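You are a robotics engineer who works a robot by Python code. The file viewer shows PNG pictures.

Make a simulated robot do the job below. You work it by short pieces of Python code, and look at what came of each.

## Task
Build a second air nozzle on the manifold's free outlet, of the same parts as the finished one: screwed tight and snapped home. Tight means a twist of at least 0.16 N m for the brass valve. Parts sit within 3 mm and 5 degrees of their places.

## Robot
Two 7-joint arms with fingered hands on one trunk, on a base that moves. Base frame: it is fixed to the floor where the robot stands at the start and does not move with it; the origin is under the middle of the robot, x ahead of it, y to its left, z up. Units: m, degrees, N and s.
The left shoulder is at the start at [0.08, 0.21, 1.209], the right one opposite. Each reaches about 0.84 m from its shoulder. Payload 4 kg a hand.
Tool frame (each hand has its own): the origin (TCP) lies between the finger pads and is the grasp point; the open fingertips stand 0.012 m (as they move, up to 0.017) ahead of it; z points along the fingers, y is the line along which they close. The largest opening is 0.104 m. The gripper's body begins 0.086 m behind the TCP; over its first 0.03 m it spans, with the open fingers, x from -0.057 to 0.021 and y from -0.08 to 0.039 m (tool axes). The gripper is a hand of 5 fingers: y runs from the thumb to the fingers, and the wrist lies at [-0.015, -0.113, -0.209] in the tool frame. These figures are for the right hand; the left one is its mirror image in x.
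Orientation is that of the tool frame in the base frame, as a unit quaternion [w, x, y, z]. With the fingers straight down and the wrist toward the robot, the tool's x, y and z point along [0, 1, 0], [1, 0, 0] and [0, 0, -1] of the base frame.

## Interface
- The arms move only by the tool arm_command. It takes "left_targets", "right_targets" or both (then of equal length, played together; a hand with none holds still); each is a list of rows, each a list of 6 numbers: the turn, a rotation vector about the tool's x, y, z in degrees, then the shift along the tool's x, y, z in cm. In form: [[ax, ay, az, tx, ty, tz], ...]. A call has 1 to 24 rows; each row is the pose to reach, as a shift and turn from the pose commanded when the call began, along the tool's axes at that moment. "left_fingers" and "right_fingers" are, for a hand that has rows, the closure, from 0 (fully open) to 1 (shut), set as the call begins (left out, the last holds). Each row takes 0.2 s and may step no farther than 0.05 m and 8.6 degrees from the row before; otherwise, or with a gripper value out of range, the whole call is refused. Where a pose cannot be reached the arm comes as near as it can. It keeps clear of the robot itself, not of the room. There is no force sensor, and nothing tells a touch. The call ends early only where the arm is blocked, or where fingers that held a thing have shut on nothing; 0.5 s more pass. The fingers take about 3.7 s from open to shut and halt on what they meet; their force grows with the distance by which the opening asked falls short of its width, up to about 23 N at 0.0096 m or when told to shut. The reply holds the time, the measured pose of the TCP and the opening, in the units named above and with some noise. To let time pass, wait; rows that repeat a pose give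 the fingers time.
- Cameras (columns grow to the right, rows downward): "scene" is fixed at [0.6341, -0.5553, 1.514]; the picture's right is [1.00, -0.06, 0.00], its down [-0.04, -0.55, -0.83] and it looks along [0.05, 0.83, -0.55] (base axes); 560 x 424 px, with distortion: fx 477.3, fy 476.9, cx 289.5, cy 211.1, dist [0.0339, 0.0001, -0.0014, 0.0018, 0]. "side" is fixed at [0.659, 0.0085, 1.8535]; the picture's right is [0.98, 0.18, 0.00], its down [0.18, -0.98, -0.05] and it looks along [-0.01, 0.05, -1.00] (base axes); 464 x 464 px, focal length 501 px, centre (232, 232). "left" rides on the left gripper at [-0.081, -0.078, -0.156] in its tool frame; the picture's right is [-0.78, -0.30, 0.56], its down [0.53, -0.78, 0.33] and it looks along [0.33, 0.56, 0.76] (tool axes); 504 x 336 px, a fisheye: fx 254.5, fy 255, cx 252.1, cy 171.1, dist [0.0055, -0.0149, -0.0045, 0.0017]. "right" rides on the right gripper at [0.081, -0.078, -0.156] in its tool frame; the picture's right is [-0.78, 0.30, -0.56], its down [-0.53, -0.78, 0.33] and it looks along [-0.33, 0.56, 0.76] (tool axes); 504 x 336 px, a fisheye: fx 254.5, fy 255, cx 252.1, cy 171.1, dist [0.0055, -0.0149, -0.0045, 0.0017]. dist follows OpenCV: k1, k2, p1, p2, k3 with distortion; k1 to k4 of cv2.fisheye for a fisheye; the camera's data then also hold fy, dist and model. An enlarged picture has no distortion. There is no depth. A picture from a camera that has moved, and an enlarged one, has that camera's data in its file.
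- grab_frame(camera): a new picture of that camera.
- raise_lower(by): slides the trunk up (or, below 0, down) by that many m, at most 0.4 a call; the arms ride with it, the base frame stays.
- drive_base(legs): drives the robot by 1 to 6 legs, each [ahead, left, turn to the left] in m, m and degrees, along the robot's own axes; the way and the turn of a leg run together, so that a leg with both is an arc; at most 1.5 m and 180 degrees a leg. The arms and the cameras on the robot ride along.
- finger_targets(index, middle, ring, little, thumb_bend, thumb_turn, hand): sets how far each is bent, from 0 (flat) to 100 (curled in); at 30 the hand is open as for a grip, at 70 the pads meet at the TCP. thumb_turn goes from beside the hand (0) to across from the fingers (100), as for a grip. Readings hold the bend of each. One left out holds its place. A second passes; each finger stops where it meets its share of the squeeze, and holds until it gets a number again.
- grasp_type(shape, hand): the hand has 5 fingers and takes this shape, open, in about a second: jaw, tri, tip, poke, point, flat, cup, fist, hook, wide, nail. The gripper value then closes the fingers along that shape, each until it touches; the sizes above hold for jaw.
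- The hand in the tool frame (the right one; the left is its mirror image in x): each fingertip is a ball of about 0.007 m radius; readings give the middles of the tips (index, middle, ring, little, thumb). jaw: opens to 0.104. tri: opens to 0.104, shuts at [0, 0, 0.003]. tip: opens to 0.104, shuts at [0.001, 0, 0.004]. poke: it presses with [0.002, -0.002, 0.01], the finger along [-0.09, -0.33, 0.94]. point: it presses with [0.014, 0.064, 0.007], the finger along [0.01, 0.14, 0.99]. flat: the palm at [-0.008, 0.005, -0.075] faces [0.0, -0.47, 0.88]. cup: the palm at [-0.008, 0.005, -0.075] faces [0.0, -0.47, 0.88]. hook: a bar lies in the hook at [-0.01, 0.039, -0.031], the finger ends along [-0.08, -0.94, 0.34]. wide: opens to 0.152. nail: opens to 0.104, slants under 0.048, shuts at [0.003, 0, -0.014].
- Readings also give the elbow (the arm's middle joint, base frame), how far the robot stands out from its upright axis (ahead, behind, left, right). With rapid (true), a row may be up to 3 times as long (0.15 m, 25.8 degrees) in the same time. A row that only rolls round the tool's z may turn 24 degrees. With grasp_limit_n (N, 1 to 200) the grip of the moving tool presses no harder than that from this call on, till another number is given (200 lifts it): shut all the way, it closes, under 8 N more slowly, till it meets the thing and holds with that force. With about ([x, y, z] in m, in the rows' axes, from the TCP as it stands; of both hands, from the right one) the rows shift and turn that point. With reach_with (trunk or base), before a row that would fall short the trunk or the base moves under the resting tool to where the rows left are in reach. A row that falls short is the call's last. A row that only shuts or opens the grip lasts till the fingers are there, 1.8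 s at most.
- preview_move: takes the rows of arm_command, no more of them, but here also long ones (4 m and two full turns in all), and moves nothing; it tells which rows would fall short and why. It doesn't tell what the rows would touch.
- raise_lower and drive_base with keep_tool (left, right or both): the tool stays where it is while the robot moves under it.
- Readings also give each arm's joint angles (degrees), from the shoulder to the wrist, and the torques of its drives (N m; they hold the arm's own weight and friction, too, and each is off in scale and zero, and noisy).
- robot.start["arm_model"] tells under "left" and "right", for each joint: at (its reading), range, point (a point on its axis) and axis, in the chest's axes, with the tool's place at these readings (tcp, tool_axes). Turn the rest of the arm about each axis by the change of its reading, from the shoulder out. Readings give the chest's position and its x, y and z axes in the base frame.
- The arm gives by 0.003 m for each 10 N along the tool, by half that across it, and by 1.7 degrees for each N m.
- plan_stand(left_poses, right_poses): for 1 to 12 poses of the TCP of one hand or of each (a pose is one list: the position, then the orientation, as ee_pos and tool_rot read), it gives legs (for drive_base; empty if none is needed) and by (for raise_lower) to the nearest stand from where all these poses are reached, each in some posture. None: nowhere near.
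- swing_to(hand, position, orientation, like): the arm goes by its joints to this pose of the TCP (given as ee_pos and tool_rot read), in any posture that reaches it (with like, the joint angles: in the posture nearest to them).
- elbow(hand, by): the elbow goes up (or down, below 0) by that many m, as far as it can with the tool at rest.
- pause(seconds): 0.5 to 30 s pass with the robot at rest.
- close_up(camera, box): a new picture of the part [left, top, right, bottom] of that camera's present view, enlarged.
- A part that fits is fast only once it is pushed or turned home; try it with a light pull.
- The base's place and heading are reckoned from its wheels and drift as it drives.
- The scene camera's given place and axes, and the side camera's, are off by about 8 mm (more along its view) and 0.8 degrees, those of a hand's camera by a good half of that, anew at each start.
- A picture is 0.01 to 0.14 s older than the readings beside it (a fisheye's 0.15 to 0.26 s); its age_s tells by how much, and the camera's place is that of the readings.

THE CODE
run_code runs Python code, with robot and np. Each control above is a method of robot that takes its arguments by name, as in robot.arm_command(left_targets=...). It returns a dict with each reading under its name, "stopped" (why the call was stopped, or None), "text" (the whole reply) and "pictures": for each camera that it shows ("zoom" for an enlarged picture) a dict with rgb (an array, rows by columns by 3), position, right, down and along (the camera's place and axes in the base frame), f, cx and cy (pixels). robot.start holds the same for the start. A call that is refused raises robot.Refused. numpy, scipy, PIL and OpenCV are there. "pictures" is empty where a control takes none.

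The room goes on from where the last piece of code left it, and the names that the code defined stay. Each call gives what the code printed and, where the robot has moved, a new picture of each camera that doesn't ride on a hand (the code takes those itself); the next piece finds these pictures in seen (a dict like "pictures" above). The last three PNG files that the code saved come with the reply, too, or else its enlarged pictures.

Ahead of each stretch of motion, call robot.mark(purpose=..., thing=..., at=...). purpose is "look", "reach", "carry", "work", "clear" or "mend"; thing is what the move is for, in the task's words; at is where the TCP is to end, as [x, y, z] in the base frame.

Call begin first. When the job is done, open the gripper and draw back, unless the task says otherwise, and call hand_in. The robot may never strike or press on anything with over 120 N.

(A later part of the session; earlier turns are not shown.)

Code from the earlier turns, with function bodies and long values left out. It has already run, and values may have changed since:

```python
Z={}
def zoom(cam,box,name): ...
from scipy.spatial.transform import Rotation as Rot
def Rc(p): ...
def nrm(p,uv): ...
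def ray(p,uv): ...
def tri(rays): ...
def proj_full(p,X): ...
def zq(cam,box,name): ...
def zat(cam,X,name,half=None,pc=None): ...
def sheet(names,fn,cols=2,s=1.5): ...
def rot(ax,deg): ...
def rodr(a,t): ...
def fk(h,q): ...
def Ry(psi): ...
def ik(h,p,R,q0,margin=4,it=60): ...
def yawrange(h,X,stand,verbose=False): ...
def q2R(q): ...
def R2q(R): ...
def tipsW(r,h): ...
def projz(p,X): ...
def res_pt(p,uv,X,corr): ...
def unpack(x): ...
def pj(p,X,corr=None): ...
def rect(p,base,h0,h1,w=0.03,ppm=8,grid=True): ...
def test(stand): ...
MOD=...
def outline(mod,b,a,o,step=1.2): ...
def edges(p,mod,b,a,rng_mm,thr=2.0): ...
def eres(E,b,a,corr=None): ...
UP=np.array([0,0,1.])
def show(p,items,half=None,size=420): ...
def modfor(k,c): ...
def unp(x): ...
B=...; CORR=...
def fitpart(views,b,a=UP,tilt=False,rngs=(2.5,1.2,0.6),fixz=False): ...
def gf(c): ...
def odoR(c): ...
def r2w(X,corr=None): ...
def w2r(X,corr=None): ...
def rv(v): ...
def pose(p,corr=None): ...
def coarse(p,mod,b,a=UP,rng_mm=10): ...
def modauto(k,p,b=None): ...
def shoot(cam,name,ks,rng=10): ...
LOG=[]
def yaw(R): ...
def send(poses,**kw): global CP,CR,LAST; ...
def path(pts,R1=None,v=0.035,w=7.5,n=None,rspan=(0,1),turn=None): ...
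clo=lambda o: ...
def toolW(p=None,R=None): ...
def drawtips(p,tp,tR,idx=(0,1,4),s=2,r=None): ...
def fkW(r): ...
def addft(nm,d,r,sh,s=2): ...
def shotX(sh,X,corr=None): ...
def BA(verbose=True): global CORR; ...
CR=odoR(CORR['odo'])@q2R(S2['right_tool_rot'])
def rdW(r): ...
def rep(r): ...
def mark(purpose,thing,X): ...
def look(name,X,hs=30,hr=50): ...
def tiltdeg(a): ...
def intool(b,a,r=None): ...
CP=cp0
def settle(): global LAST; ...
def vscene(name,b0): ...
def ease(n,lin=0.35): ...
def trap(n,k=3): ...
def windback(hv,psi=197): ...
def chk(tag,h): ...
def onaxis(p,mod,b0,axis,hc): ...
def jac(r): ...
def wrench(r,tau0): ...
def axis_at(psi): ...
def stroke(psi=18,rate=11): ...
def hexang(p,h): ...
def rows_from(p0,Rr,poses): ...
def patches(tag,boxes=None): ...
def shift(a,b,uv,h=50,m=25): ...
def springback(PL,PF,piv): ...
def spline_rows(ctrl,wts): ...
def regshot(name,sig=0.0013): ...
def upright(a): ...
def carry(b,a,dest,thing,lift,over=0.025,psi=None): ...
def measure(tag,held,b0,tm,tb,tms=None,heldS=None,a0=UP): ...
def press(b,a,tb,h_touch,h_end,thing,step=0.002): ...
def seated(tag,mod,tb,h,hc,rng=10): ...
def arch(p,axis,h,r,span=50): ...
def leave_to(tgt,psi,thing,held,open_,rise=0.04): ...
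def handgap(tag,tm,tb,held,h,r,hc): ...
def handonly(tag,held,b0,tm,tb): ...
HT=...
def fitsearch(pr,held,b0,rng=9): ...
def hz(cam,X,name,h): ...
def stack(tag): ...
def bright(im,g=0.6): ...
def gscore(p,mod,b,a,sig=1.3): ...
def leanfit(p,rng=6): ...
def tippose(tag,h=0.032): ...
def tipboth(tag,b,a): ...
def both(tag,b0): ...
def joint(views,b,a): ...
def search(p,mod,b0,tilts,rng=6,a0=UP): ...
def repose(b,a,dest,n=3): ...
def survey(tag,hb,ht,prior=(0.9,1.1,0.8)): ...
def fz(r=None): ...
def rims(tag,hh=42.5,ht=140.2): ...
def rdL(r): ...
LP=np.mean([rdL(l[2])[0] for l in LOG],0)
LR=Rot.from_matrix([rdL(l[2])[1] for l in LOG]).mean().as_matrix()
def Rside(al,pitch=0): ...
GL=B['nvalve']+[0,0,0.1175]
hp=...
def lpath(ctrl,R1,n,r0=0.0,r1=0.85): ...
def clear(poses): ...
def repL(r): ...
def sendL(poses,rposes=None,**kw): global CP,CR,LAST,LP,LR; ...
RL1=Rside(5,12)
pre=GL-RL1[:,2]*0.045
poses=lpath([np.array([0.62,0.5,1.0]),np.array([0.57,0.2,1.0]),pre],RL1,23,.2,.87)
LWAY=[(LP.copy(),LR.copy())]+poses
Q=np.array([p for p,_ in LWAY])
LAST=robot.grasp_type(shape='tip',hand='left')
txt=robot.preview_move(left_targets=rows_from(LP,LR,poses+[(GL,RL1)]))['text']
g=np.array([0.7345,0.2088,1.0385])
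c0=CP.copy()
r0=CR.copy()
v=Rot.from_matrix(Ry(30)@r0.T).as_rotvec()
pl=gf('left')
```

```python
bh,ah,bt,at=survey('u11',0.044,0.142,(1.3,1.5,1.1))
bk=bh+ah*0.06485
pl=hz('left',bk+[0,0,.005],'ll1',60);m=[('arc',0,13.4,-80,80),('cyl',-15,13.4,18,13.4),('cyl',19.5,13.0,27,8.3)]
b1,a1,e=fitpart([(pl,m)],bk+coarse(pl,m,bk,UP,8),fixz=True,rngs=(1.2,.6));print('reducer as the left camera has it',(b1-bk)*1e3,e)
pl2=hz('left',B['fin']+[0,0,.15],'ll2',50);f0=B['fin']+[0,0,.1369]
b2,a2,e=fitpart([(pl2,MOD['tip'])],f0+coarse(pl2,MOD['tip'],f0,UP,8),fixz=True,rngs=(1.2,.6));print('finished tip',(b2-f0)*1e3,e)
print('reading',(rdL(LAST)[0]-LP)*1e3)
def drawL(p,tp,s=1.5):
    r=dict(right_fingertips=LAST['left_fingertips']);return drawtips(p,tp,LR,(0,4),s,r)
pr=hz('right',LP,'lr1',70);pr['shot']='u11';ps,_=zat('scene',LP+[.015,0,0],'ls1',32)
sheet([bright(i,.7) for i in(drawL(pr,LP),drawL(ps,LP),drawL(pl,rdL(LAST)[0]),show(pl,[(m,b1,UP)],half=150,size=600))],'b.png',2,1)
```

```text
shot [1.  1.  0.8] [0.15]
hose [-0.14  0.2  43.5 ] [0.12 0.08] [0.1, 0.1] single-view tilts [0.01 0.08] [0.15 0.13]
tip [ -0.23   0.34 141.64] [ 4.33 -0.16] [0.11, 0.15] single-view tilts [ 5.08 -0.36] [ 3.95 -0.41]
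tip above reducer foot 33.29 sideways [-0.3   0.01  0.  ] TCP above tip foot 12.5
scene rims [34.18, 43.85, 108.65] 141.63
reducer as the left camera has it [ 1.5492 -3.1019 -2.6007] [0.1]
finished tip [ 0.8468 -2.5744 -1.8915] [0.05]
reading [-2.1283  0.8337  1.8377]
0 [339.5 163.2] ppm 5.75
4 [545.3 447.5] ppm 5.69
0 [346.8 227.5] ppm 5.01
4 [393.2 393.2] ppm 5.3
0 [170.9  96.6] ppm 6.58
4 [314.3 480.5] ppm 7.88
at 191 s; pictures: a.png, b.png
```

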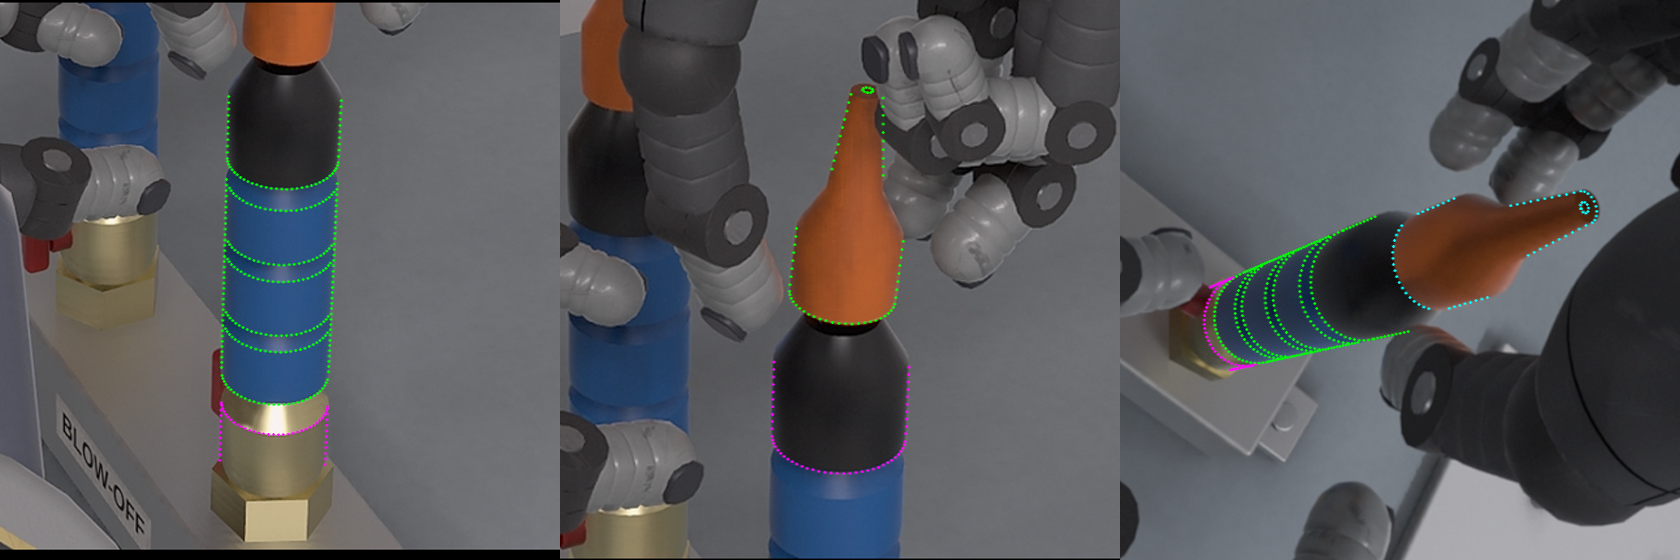

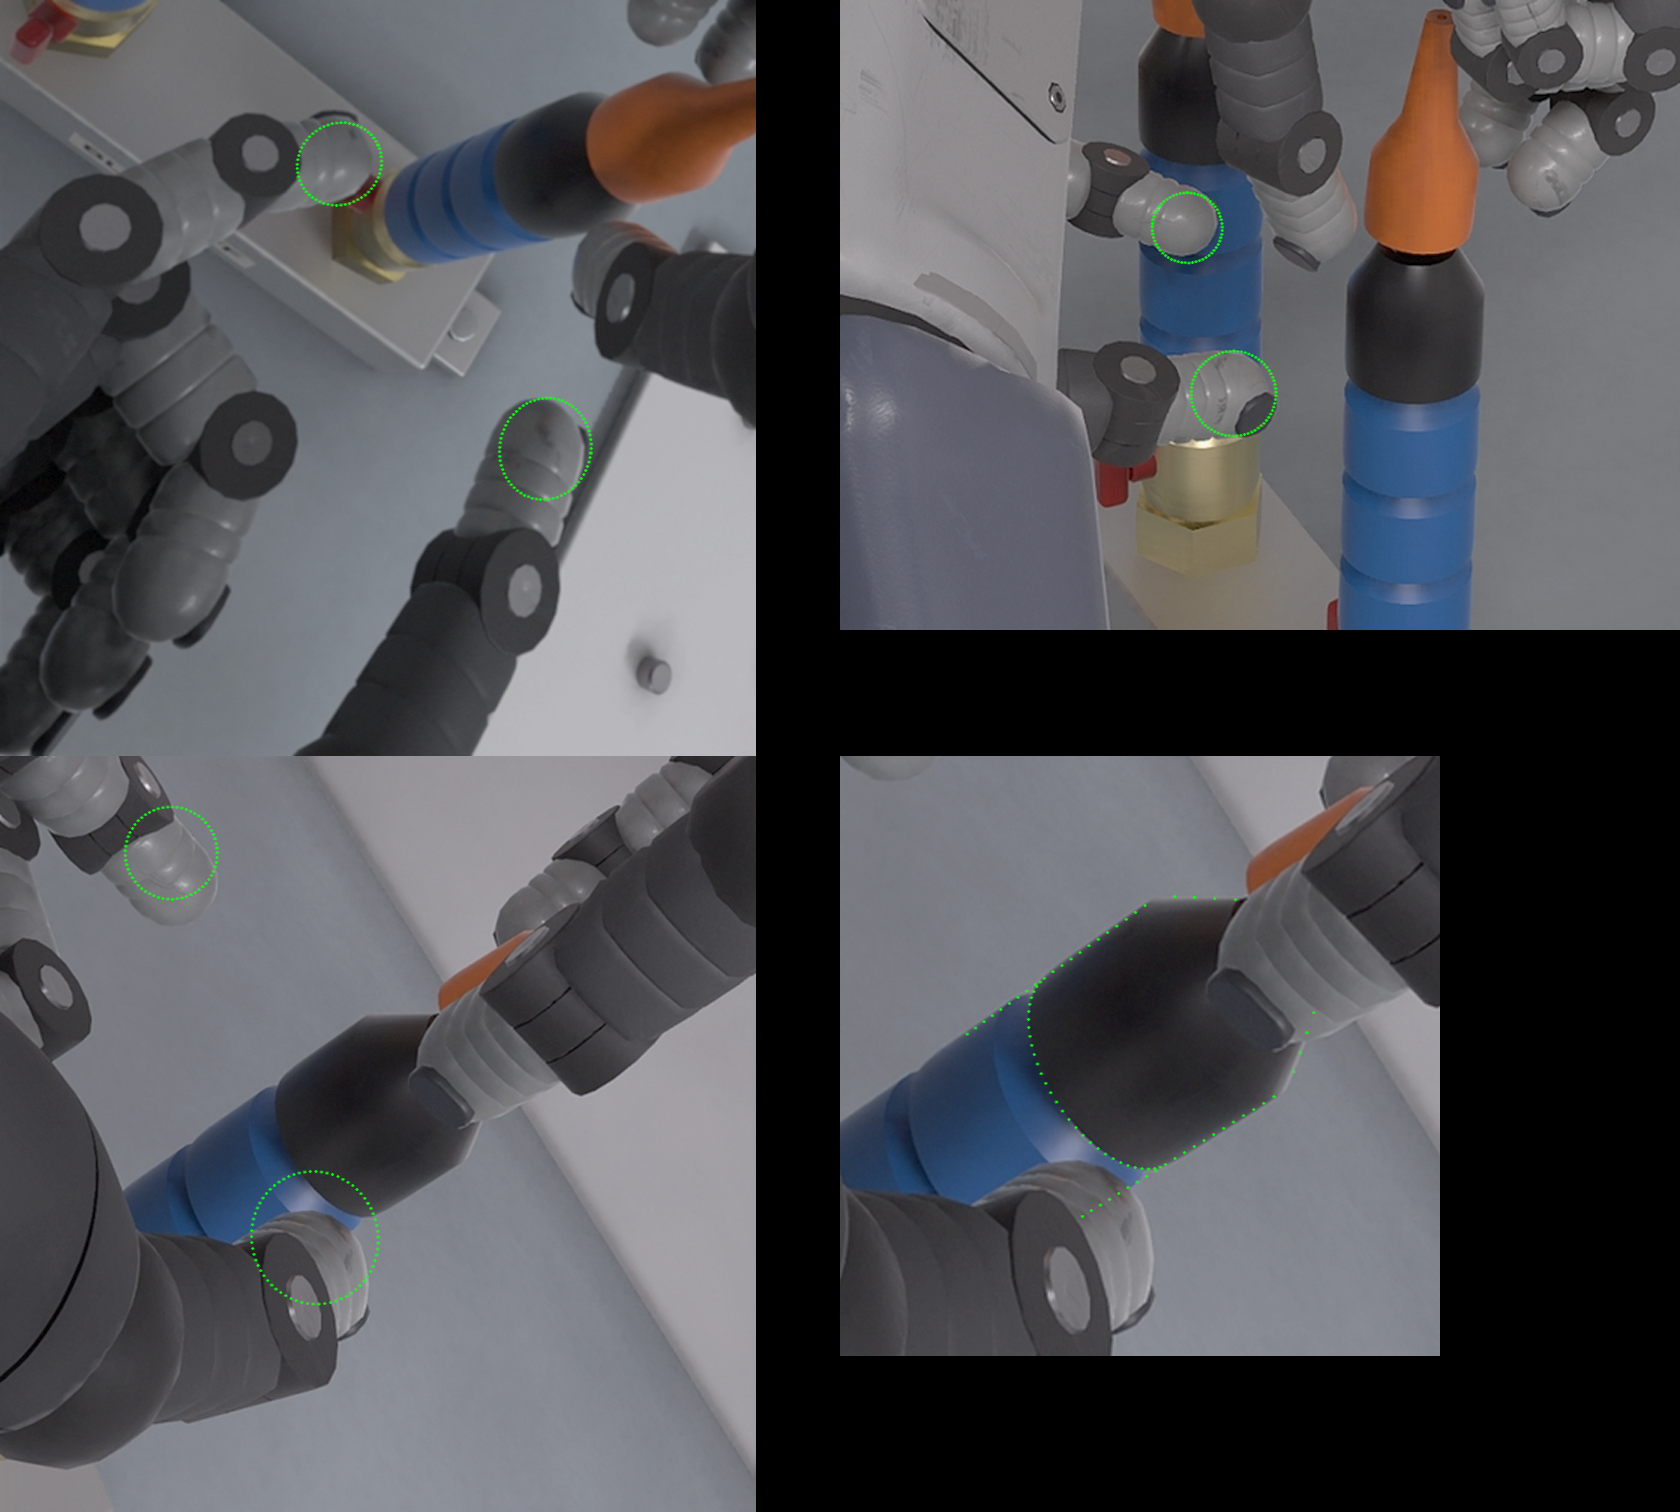

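```python
GL=bk+[0.0006,0,0.010]-RL1[:,2]*0.003;c0=LP.copy()
poses=[(c0+(GL-c0)*f,RL1) for f in ease(5)]
txt=robot.preview_move(left_targets=rows_from(LP,LR,poses+[(GL-[0,0,.006],RL1)]))['text'];print(txt[:200]);assert txt.startswith('every')
mark('mend','black reducer',GL);sendL(poses,left_fingers=clo(0.036));settle();repL(LAST)
pr=hz('right',LP+[0,0,.01],'lr2',55);pr['shot']='u11';ps,_=zat('scene',LP+[0,0,.01],'ls2',30)
sheet([bright(i,.7) for i in(drawL(pr,LP),drawL(ps,LP))],'b.png',2,1)
```

```text
every row is in reach
left fingertips at the last pose, as now bent (base frame): [[0.73, 0.243, 0.997], [0.681, 0.205, 0.999], [0.67, 0.201, 0.985], [0.661, 0.199, 0.976], [0.734, 0.183, 0.997]]
L t 192.5 stop None cmd [0.7337 0.2095 1.0034] err mm [-1.  -0.8 -0.4] rot err [ 0.13 -0.05  0.06] open 0.0362
  q [91.6, -20.8, -146.8, 70.5, -91.9, -79.3, 172.8] tau [-0.25, -6.71, -1.85, 5.04, -1.11, 0.14, 0.16] elbow [0.2876, 0.2591, 1.0252] tips [[0.7, 25.4, 3.7], [9.2, -3.9, -46.3], [26.1, -7.9, -54.9], [35.9, -7.9, -61.9], [-0.1, -25.7, 2.2]]
t 192.5 stop None cmd [0.7345 0.2088 1.0385] err mm [ 0.8 -0.6  1.9] fk err [-1.3 -3.6  1. ] rot err [-0.14  0.21  0.19] yaw 30.2 open 0.0321
  q [35.2, 48.8, -73.8, 111.7, 25.4, -91.2, 45.0] tau [-0.27, 9.02, 4.0, 2.72, -0.46, 0.68, 0.02] elbow [0.6168, -0.1195, 1.1063] chest z 1.3084
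  bend [58.0, 58.0, 95.0, 96.0, 57.0, 100.0] tips [[8.7, 22.5, 3.8], [-9.2, 22.8, 4.2], [0.3, -24.1, 3.2]]
t 193.0 stop None cmd [0.7345 0.2088 1.0385] err mm [ 1.  -0.3  1.7] fk err [-1.1 -3.4  1. ] rot err [-0.18  0.37  0.09] yaw 30.1 open 0.0321
  q [35.2, 48.8, -73.8, 111.7, 25.4, -91.2, 44.9] tau [-0.18, 8.91, 3.57, 2.65, -0.54, 0.55, 0.05] elbow [0.6168, -0.1195, 1.1063] chest z 1.3084
  bend [58.0, 58.0, 95.0, 96.0, 57.0, 100.0] tips [[8.7, 22.5, 3.8], [-9.2, 22.8, 4.2], [0.3, -24.1, 3.2]]
L t 193.0 stop None cmd [0.7337 0.2095 1.0034] err mm [-0.8 -0.5 -0.5] rot err [ 0.04 -0.05 -0.01] open 0.0362
  q [91.5, -20.8, -146.7, 70.6, -91.9, -79.3, 172.8] tau [-0.28, -6.29, -2.07, 5.13, -1.19, 0.08, 0.13] elbow [0.2876, 0.2591, 1.0252] tips [[0.7, 25.4, 3.7], [9.2, -3.9, -46.3], [26.1, -7.9, -54.9], [35.9, -7.9, -61.9], [-0.1, -25.7, 2.2]]
0 [249.4 211.2] ppm 7.4
4 [464.2 518.8] ppm 7.35
0 [417.6 285.9] ppm 5.31
4 [466.1 433.3] ppm 5.57
at 193 s; pictures: scene, side, b.png
```

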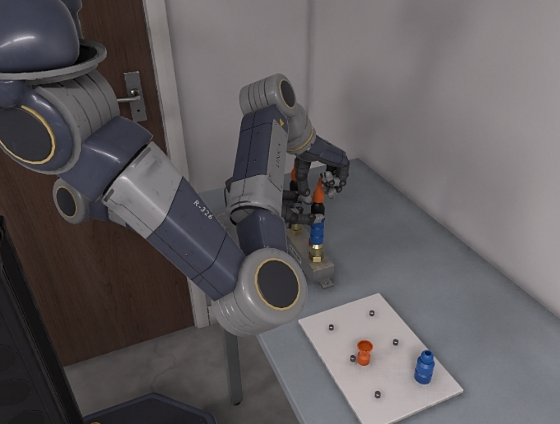

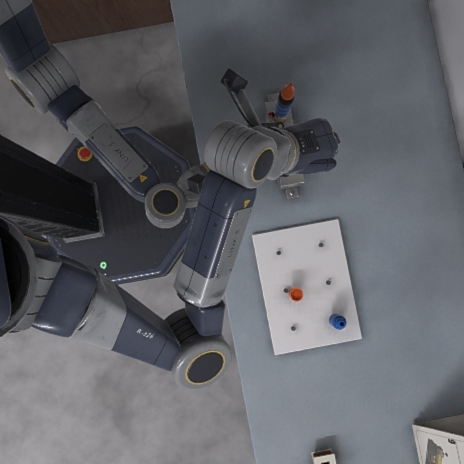

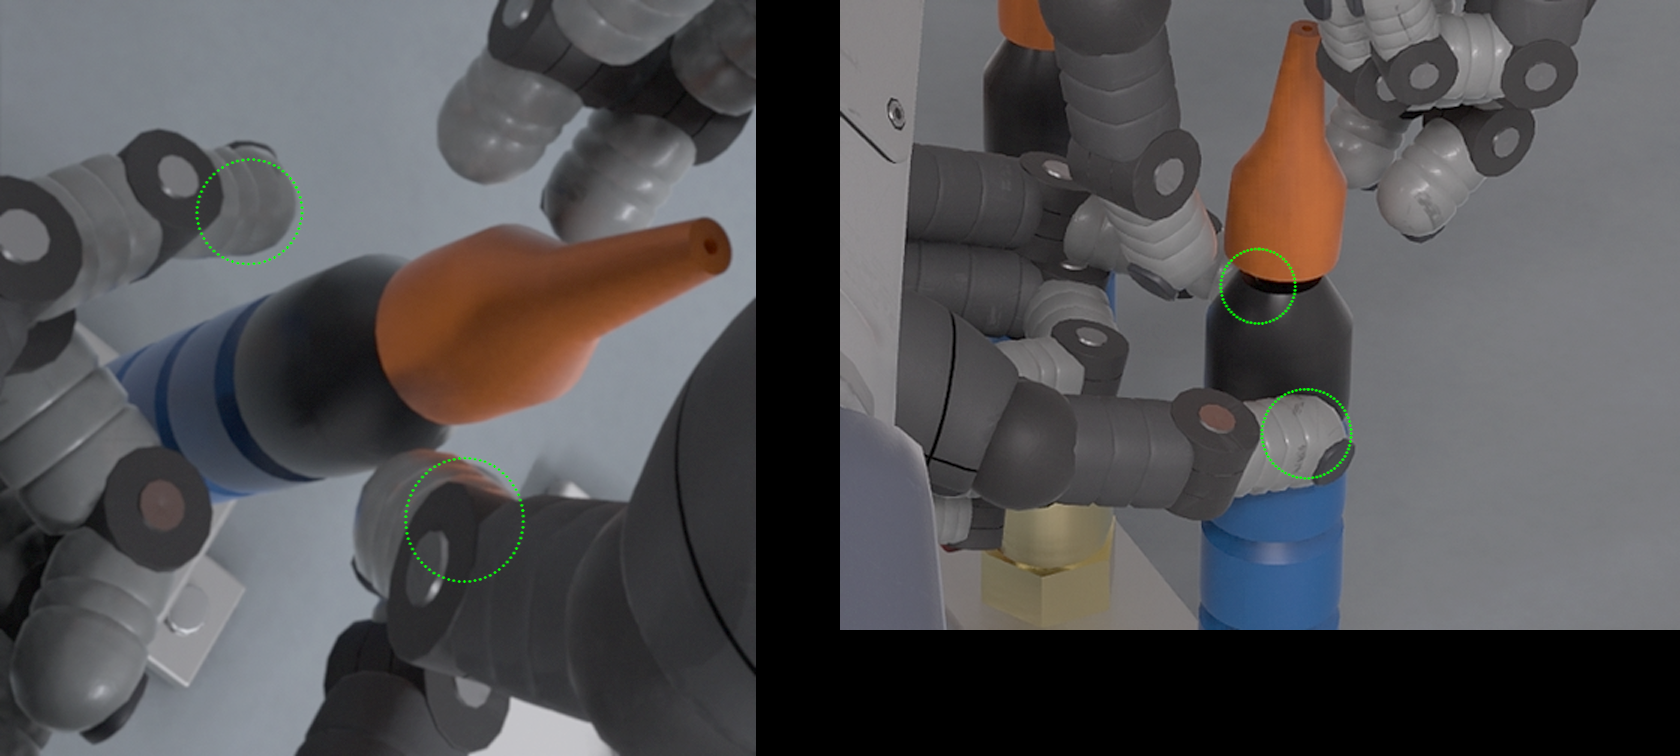

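```python
sendL([(LP.copy(),LR)],left_fingers=1.0,grasp_limit_n=20)
mark('mend','orange nozzle tip',CP+[0,0,.005])
send([(CP.copy(),CR)],right_fingers=1.0,grasp_limit_n=16)
tauT=np.array([-0.2,8.9,3.8,2.7,-0.52,0.6,0.04]);print(fz())
send([(CP+[0,0,z],CR) for z in(.0012,.0025,.0038,.005)]);print(fz());settle();print(fz());repL(LAST)
def view(tag,X=None):
    X=B['nblack']+[0,0,.028] if X is None else X
    pr=hz('right',X,tag+'r',55);ps,_=zat('scene',X,tag+'s',30);pl=hz('left',X,tag+'l',55)
    sheet([bright(p['rgb'],.7) for p in(ps,pr,pl)],'a.png',3,1.1);return ps,pr,pl
view('x1');rims('w3',44,143)
```

```text
L t 194.3 stop None cmd [0.7337 0.2095 1.0034] err mm [-0.8 -0.5 -0.6] rot err [ 0.04 -0.05 -0.01] open 0.0205
  q [91.5, -20.8, -146.7, 70.6, -91.9, -79.3, 172.8] tau [-0.47, -6.65, -2.46, 4.86, -1.28, 0.11, 0.2] elbow [0.2876, 0.2591, 1.0252] tips [[-0.2, 15.1, 3.8], [8.1, -3.4, -51.6], [25.0, -7.7, -59.8], [36.5, -8.2, -65.5], [0.3, -19.4, 2.6]]
t 194.3 stop None cmd [0.7345 0.2088 1.0385] err mm [ 1.  -0.3  1.7] fk err [-1.1 -3.4  0.9] rot err [-0.18  0.37  0.09] yaw 30.1 open 0.0321
  q [35.2, 48.8, -73.8, 111.7, 25.4, -91.2, 44.9] tau [-0.32, 8.66, 3.76, 3.26, -0.53, 0.58, 0.04] elbow [0.6168, -0.1195, 1.1063] chest z 1.3084
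  bend [58.0, 58.0, 95.0, 96.0, 57.0, 100.0] tips [[8.7, 22.5, 3.8], [-9.2, 22.8, 4.2], [0.3, -24.1, 3.2]]
t 196.0 stop None cmd [0.7345 0.2088 1.0385] err mm [ 1.  -0.4  1.6] fk err [-1.  -3.   1.1] rot err [-0.18  0.37  0.09] yaw 30.1 open 0.0111
  q [35.2, 48.8, -73.8, 111.7, 25.4, -91.1, 44.9] tau [-0.5, 8.52, 4.1, 3.2, -0.5, 0.71, 0.06] elbow [0.6168, -0.1195, 1.1063] chest z 1.3084
  bend [67.0, 66.0, 98.0, 100.0, 64.0, 100.0] tips [[8.8, 10.9, 4.1], [-8.1, 11.4, 4.2], [0.1, -16.0, 2.7]]
[-0.6  0.1  1.2]
t 197.0 stop None cmd [0.7345 0.2088 1.0435] err mm [ 0.3  0.2 -2.2] fk err [-1.9 -2.7 -1.8] rot err [-0.18  0.37  0.09] yaw 30.1 open 0.011
  q [34.8, 49.1, -73.4, 111.8, 25.7, -91.7, 45.1] tau [-0.91, 9.9, 4.83, 4.04, -0.56, 0.96, 0.11] elbow [0.6229, -0.1198, 1.1075] chest z 1.3084
  bend [67.0, 66.0, 100.0, 100.0, 64.0, 100.0] tips [[8.8, 10.9, 4.1], [-10.1, 12.1, 4.2], [-0.2, -15.4, 3.1]]
[-1.5 -0.   5. ]
t 197.5 stop None cmd [0.7345 0.2088 1.0435] err mm [ 0.4  0.2 -1.9] fk err [-1.5 -2.8 -1.3] rot err [-0.18  0.37  0.35] yaw 30.3 open 0.0111
  q [34.8, 49.1, -73.3, 111.8, 25.7, -91.7, 45.1] tau [-0.61, 9.81, 4.81, 4.48, -0.58, 1.12, 0.13] elbow [0.6229, -0.1198, 1.1075] chest z 1.3084
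  bend [67.0, 66.0, 100.0, 100.0, 64.0, 100.0] tips [[8.8, 10.9, 4.1], [-10.1, 12.1, 4.2], [-0.2, -15.4, 3.1]]
[-1.6  0.3  5.9]
L t 197.5 stop None cmd [0.7337 0.2095 1.0034] err mm [-1.3 -0.9  2.2] rot err [ 0.05 -0.14 -0.02] open 0.0201
  q [91.4, -20.8, -146.7, 70.7, -92.0, -79.3, 172.8] tau [-0.14, -5.83, -2.13, 3.43, -0.32, 0.4, 0.05] elbow [0.2876, 0.2591, 1.0252] tips [[-0.2, 15.1, 3.8], [8.9, -2.5, -57.2], [24.7, -4.4, -65.6], [36.6, -5.3, -70.6], [-0.8, -18.8, 2.7]]
rims: hose 45.63 reducer 113.56 (+67.93) tip 144.47 (+30.91)
at 198 s; pictures: scene, side, a.png
```

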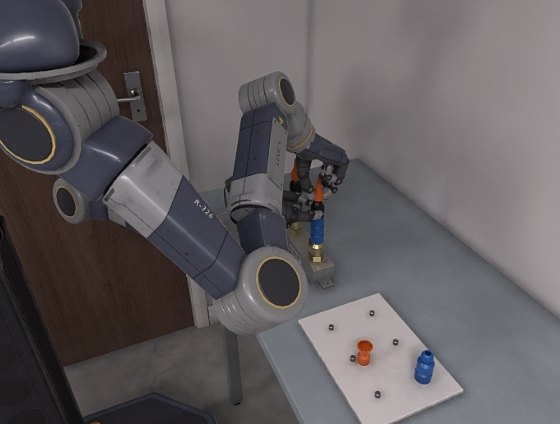

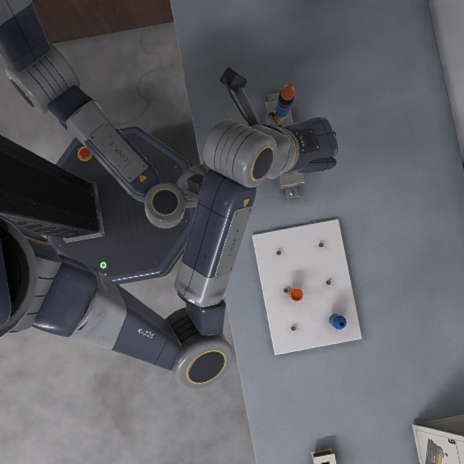

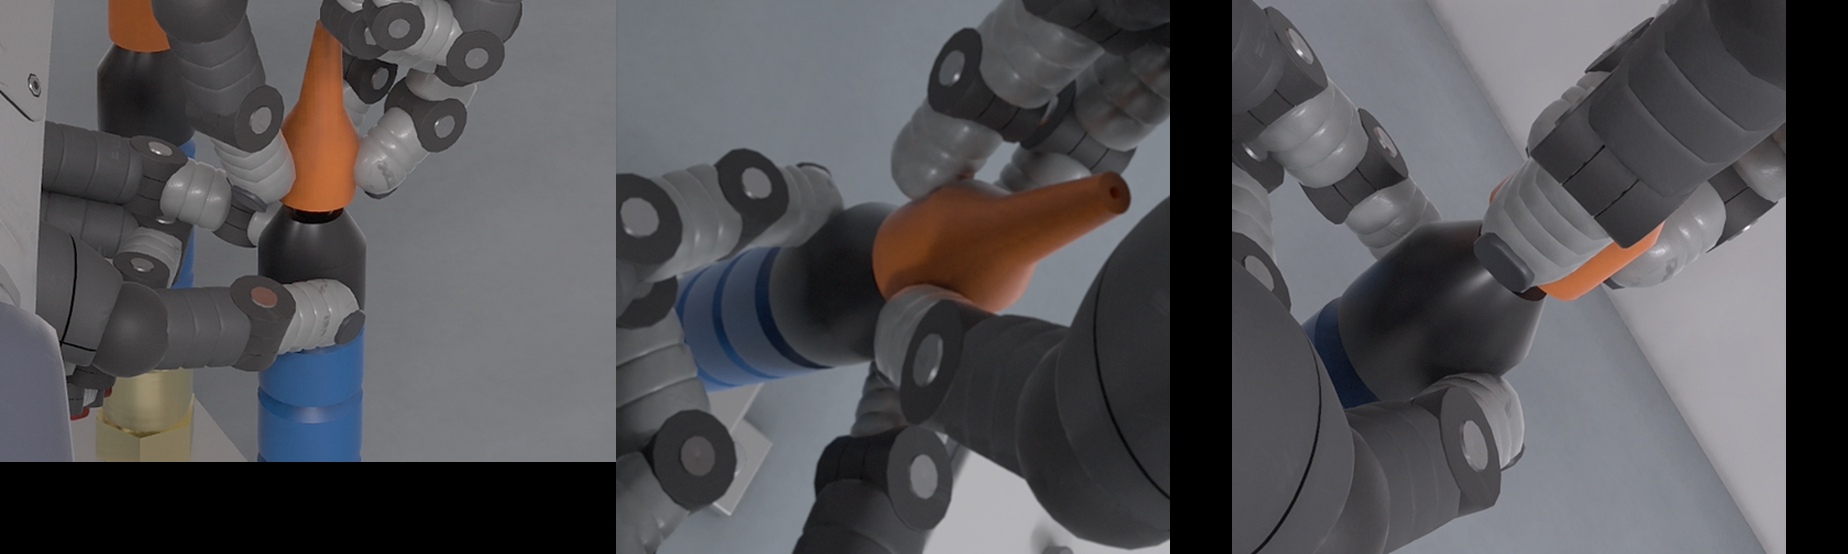

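```python
def twist(deg,dz,n,axis=None):
    ax=np.r_[B['nblack'][:2] if axis is None else axis,CP[2]];c0=CP.copy();r0=CR.copy()
    return [(ax+rot(UP,deg*f)@(c0-ax)+[0,0,dz*f],rot(UP,deg*f)@r0) for f in np.arange(1,n+1)/n]
poses=twist(-16,0.003,5);mark('mend','orange nozzle tip',poses[-1][0])
send(poses);print(fz());settle();print(fz());repL(LAST)
view('x2');rims('w4',44.5,146)
```

```text
t 199.0 stop None cmd [0.7344 0.2092 1.0465] err mm [ 0.9 -0.2  1.4] fk err [-2.1 -2.   2.9] rot err [-0.11  0.23 -0.  ] yaw 14.0 open 0.0112
  q [27.0, 49.9, -71.3, 110.6, 18.1, -102.7, 61.4] tau [-0.53, 9.75, 3.91, 2.49, -0.56, 0.36, 0.09] elbow [0.6327, -0.092, 1.1113] chest z 1.3093
  bend [67.0, 66.0, 100.0, 100.0, 64.0, 100.0] tips [[8.8, 10.9, 4.1], [-10.2, 10.7, 4.2], [-0.2, -15.4, 3.1]]
[-0.2 -0.9  0.6]
t 199.5 stop None cmd [0.7344 0.2092 1.0465] err mm [ 0.8 -0.1  1.4] fk err [-2.2 -2.   2.9] rot err [-0.11  0.23  0.07] yaw 14.1 open 0.0112
  q [27.0, 49.9, -71.3, 110.6, 18.1, -102.7, 61.3] tau [-0.23, 9.29, 3.42, 2.83, -0.65, 0.46, 0.05] elbow [0.6327, -0.092, 1.1113] chest z 1.3093
  bend [67.0, 66.0, 100.0, 100.0, 64.0, 100.0] tips [[8.8, 10.9, 4.1], [-10.2, 10.7, 4.2], [-0.2, -15.4, 3.1]]
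[-0.  -0.6  0.4]
L t 199.5 stop None cmd [0.7337 0.2095 1.0034] err mm [-1.5 -1.3  0. ] rot err [ 0.04 -0.05 -0.01] open 0.02
  q [91.5, -20.9, -146.7, 70.6, -92.0, -79.3, 172.7] tau [0.4, -6.51, -2.4, 5.05, -1.25, 0.13, 0.16] elbow [0.2858, 0.2595, 1.0239] tips [[-0.2, 15.1, 3.8], [8.9, -2.5, -57.2], [24.7, -4.4, -65.6], [36.6, -5.3, -70.6], [-0.8, -18.8, 2.7]]
rims: hose 43.74 reducer 111.63 (+67.89) tip 150.75 (+39.12)
at 199 s; pictures: scene, side, a.png
```

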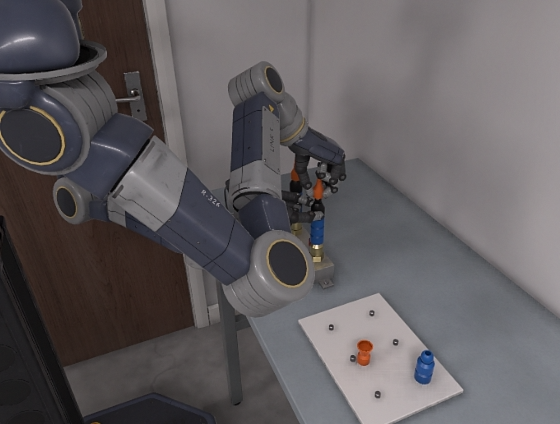

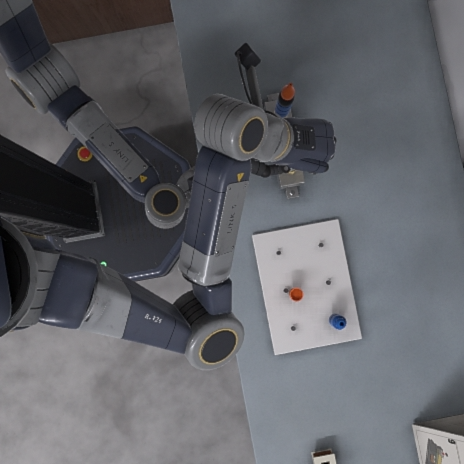

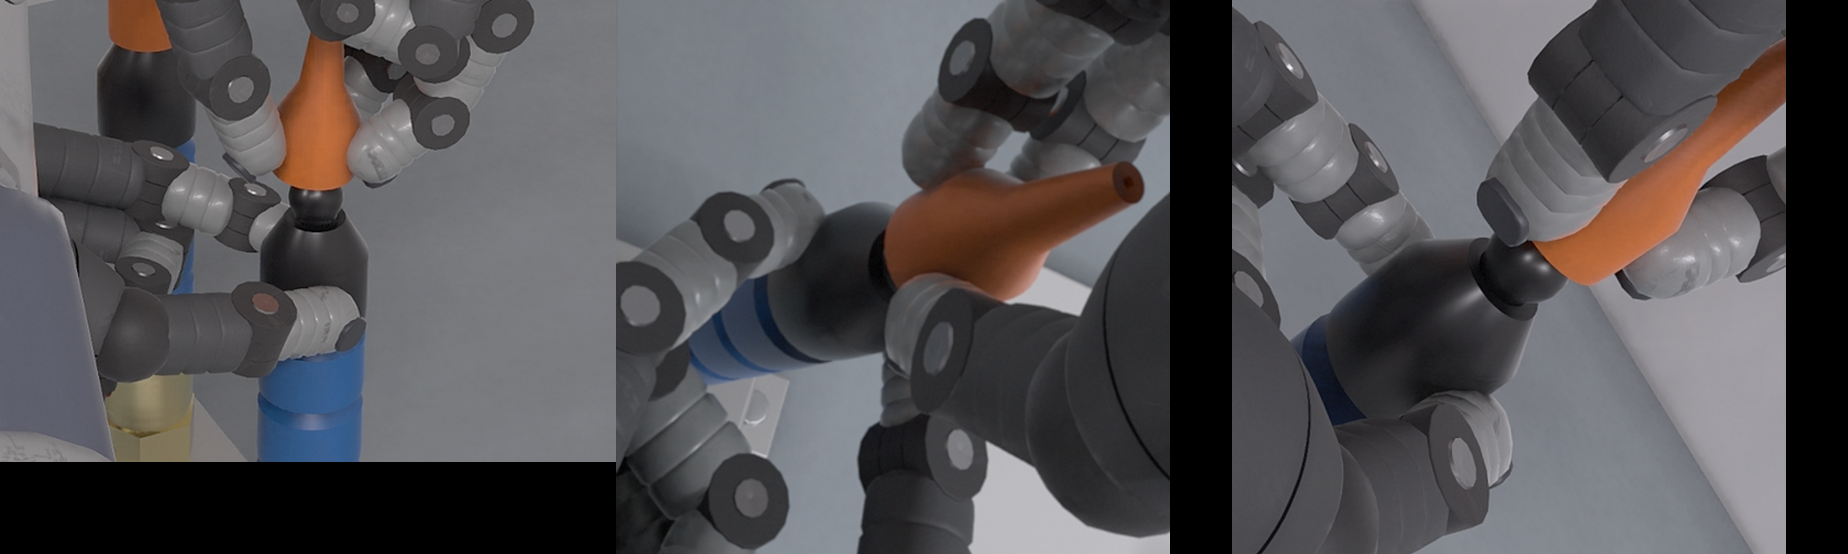

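```python
KS=[('cyl',8,13.4,18,13.4),('cyl',19.8,12.9,28,7.8),('arc',28.5,7.4,-85,85)]
KB=[('ball',34.2,6.7,70,135),('ball',34.2,6.7,225,290)]
TIPF=[('arc',0,10.45,-85,85),('cyl',1,10.45,14,10.45),('cyl',16,10.0,22.5,5.9),('cyl',25,5.3,45,3.1),('arc',46.4,1.0,0,360)]
def rel3(tag,hk,ht,ballvis=True,prior=(1.2,1.3,1.0)):
    V=B['nvalve'];k0=V+[0,0,hk];X=k0+[0,0,ht+0.002]
    ps,_=zat('scene',X,tag+'s',30);pr=hz('right',X,tag+'r',58);pl=hz('left',X,tag+'l',62)
    vs=[];kk=[]
    for p,mk,mt,pri in((ps,KS+(KB if ballvis else []),TIPF,(0,0,0)),(pr,[('arc',0,13.4,-85,85),('cyl',1,13.4,18,13.4),('arc',-6.3,13.4,-60,60)],HT,prior),(pl,KS+(KB if ballvis else [])+[('arc',0,13.4,-85,20)],TIPF,(-1.5,3.1,2.6))):
        k1=k0-np.array(pri)/1e3
        bk_,_,e=fitpart([(p,mk)],k1+coarse(p,mk,k1,UP,3),fixz=True,rngs=(1,.5));sh=tag+p['cam'];CORR[sh]=np.r_[k0-bk_,0,0,0];p['shot']=sh
        n,b1,a1,e1=search(p,mt,k0+[0,0,ht],(-4,0,4),4);vs.append((p,mt,b1,a1));kk.append(mk)
        print(p['cam'],'reducer seen at',((bk_-k0)*1e3).round(1),e,'tip',((b1-k0)*1e3).round(2),tiltdeg(a1),n,e1)
    b,a,e=joint(vs,k0+[0,0,ht],UP);print('TIP rel. reducer foot',((b-k0)*1e3).round(2),'tilt',tiltdeg(a),e)
    sheet([bright(show(v[0],[(v[1],b,a),(m,k0,UP)],size=560),.75) for v,m in zip(vs,kk)],'a.png',3,1)
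    return b,a,k0
b,a,k0=rel3('y1',0.1085,0.042)
p,_=zat('scene',B['nvalve']+[0,0,.06],'y1h',33);m=[('arc',0,13.4,-80,80),('cyl',1,13.4,56,13.4),('arc',16.3,13.4,-70,70),('arc',37.5,13.4,-70,70),('arc',21.3,13.4,-70,70),('arc',42.6,13.4,-70,70)]
b_,a_,e=fitpart([(p,m)],B['nvalve']+[0,0,.0437],tilt=True,fixz=True,rngs=(1,.5));print('hose',(b_-B['nvalve'])*1e3,tiltdeg(a_),e)
```

```text
scene reducer seen at [-0.3  0.  -0.5] [0.09] tip [-1.24 -0.15 43.  ] [ 3.77 -0.97] 41 [0.1]
right reducer seen at [-1.2 -1.8 -0.7] [0.08] tip [-0.97  1.21 41.11] [ 4.31 -0.59] 57 [0.06]
left reducer seen at [ 0.9 -2.1 -2.4] [0.08] tip [-1.79  0.62 42.67] [4.38 0.05] 49 [0.07]
TIP rel. reducer foot [-1.06  1.25 42.04] tilt [ 3.9  -0.28] [0.14, 0.18, 0.17]
hose [ 0.0984 -0.0061 43.7   ] [-0.35 -0.56] [0.06]
at 199 s; pictures: a.png
```

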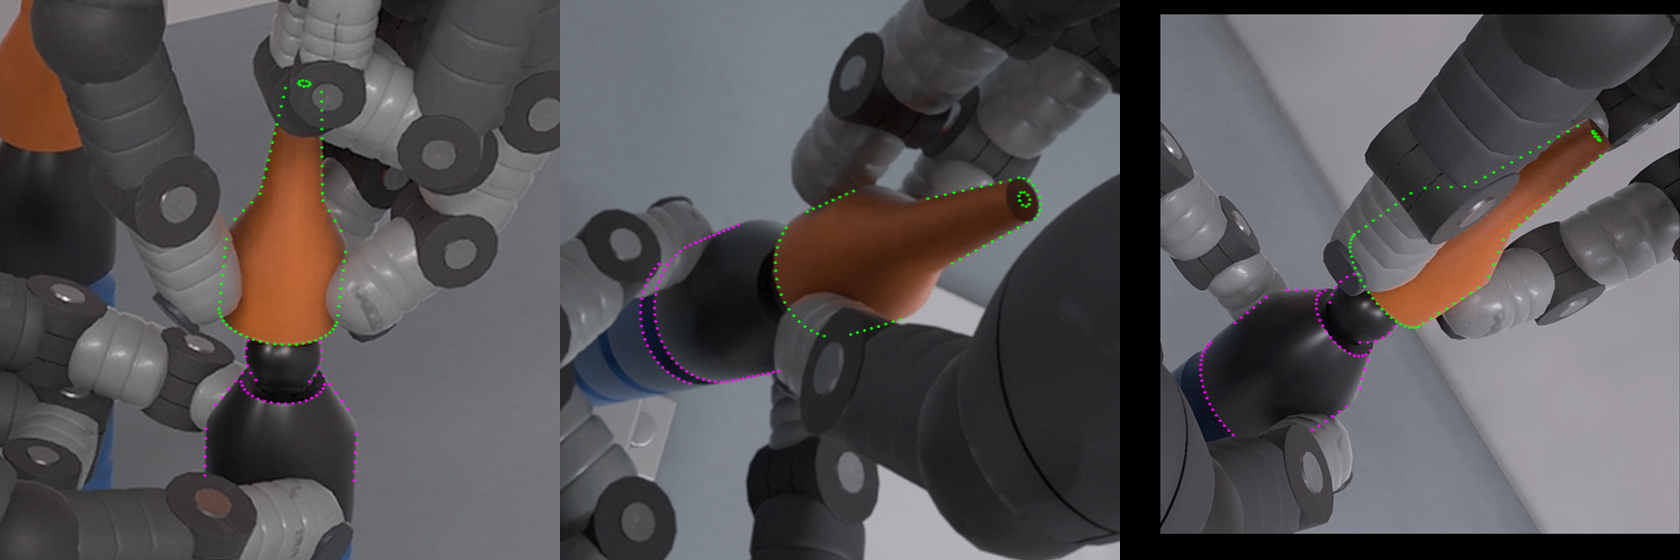

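```python
aa=a/a[2]-np.radians([-0.3,-0.4,0])
poses=repose(b,aa,k0+[0,0,0.0435],3)
mark('mend','orange nozzle tip',poses[-1][0]);send(poses);settle()
b,a,k0=rel3('y2',0.1085,0.0435)
```

```text
t 201.2 stop None cmd [0.7346 0.208  1.0479] err mm [ 1.  -0.3  1. ] fk err [-2.1 -2.6  3.3] rot err [ 0.08 -0.04 -0.16] yaw 13.9 open 0.011
  q [28.2, 49.0, -74.5, 113.0, 13.0, -101.9, 62.5] tau [-0.12, 8.53, 3.65, 3.03, -0.84, 0.46, 0.06] elbow [0.6255, -0.0956, 1.1084] chest z 1.309
  bend [67.0, 66.0, 100.0, 100.0, 64.0, 100.0] tips [[8.1, 11.8, 3.9], [-10.2, 10.7, 4.2], [-1.4, -14.9, 3.3]]
t 201.8 stop None cmd [0.7346 0.208  1.0479] err mm [ 1.1 -1.6  1.9] fk err [-2.4 -3.3  3.2] rot err [ 0.24 -0.02 -0.15] yaw 13.9 open 0.0108
  q [28.2, 49.0, -74.5, 113.1, 13.0, -102.0, 62.5] tau [-0.18, 8.75, 3.58, 2.82, -0.78, 0.45, 0.04] elbow [0.626, -0.0982, 1.1071] chest z 1.3086
  bend [67.0, 66.0, 100.0, 100.0, 64.0, 100.0] tips [[8.1, 11.8, 3.9], [-9.1, 12.2, 4.4], [-1.4, -14.9, 3.3]]
scene reducer seen at [1.1 1.7 2.2] [0.1] tip [-1.04 -2.46 40.84] [-0.5  -1.17] 45 [0.1]
right reducer seen at [ 0.3 -2.8  0.8] [0.06] tip [-1.68 -1.76 42.06] [-0.12 -0.17] 56 [0.08]
left reducer seen at [-0.3 -2.1 -3.7] [0.08] tip [ 1.8  -1.24 45.79] [-1.03 -0.31] 50 [0.08]
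TIP rel. reducer foot [-0.94 -2.31 41.23] tilt [-0.04 -0.2 ] [0.4, 0.13, 2.6]
at 202 s; pictures: scene, side, a.png
```

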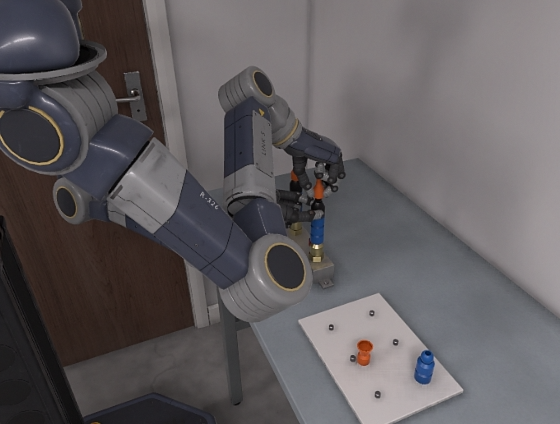

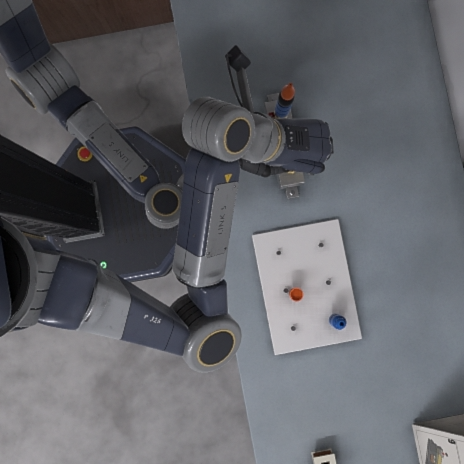

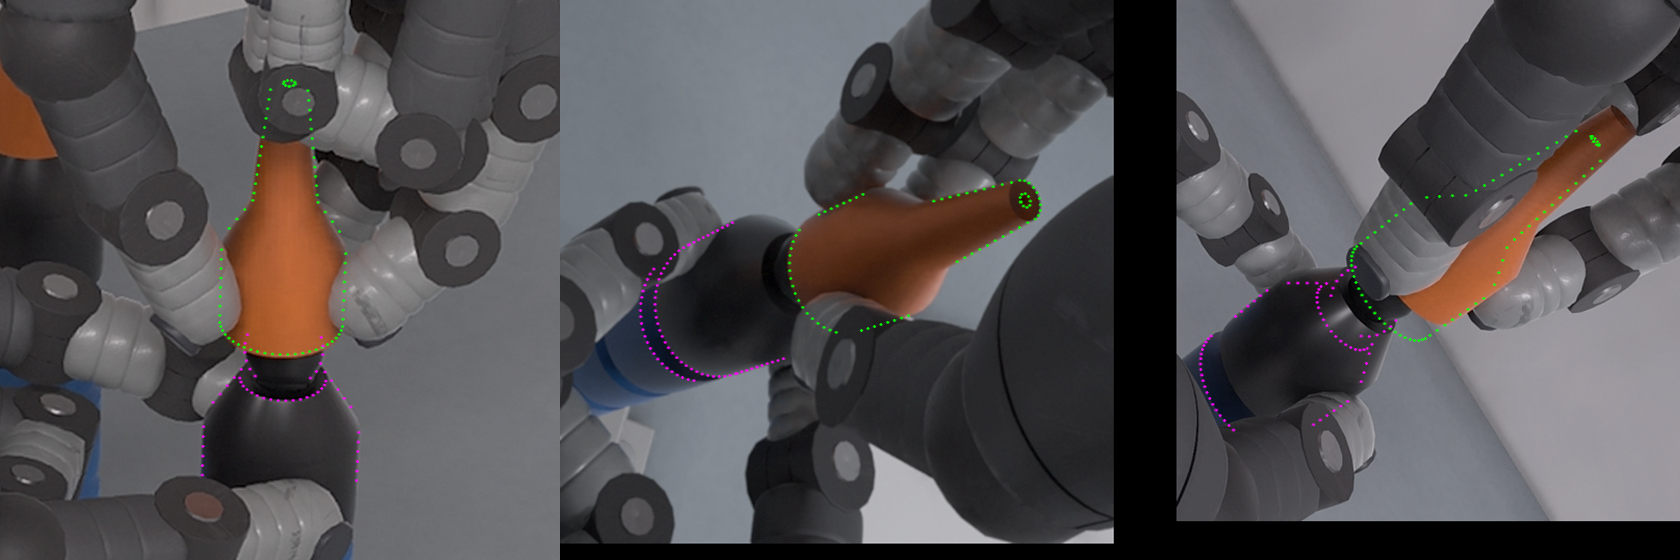

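```python
repL(LAST)
HSC=[('arc',0,13.4,-80,80),('cyl',1,13.4,56,13.4),('arc',16.3,13.4,-70,70),('arc',37.5,13.4,-70,70),('arc',21.3,13.4,-70,70),('arc',42.6,13.4,-70,70)]
def hosescene(tag):
    h=rims(tag+'r',43.5,150)[0]
    p,_=zat('scene',B['nvalve']+[0,0,.075],tag,35)
    b_,a_,e=fitpart([(p,HSC)],B['nvalve']+[0,0,h/1e3],tilt=True,fixz=True,rngs=(2,1,.5));print('hose',(b_-B['nvalve'])*1e3,tiltdeg(a_),e);return p
p=hosescene('y2h')
sheet([bright(Z[n]['rgb'],.7) for n in('y1s','y1r','y1l','y2s','y2r','y2l')],'a.png',3,1.05)
```

```text
L t 201.8 stop None cmd [0.7337 0.2095 1.0034] err mm [-0.3 -2.5 -0.3] rot err [ 0.04 -0.05 -0.01] open 0.018
  q [91.5, -20.9, -146.7, 70.6, -92.0, -79.3, 172.7] tau [0.05, -7.01, -1.86, 4.77, -1.23, 0.08, 0.28] elbow [0.288, 0.2565, 1.0215] tips [[-6.4, 15.5, 5.0], [8.4, -1.4, -57.8], [24.7, -4.4, -65.6], [36.6, -5.3, -70.6], [-4.8, -19.4, 3.6]]
rims: hose 45.24 reducer 112.84 (+67.60) tip 151.0 (+38.16)
hose [ 0.1304 -0.2158 45.24  ] [-0.    0.51] [0.08]
at 202 s; pictures: a.png
```

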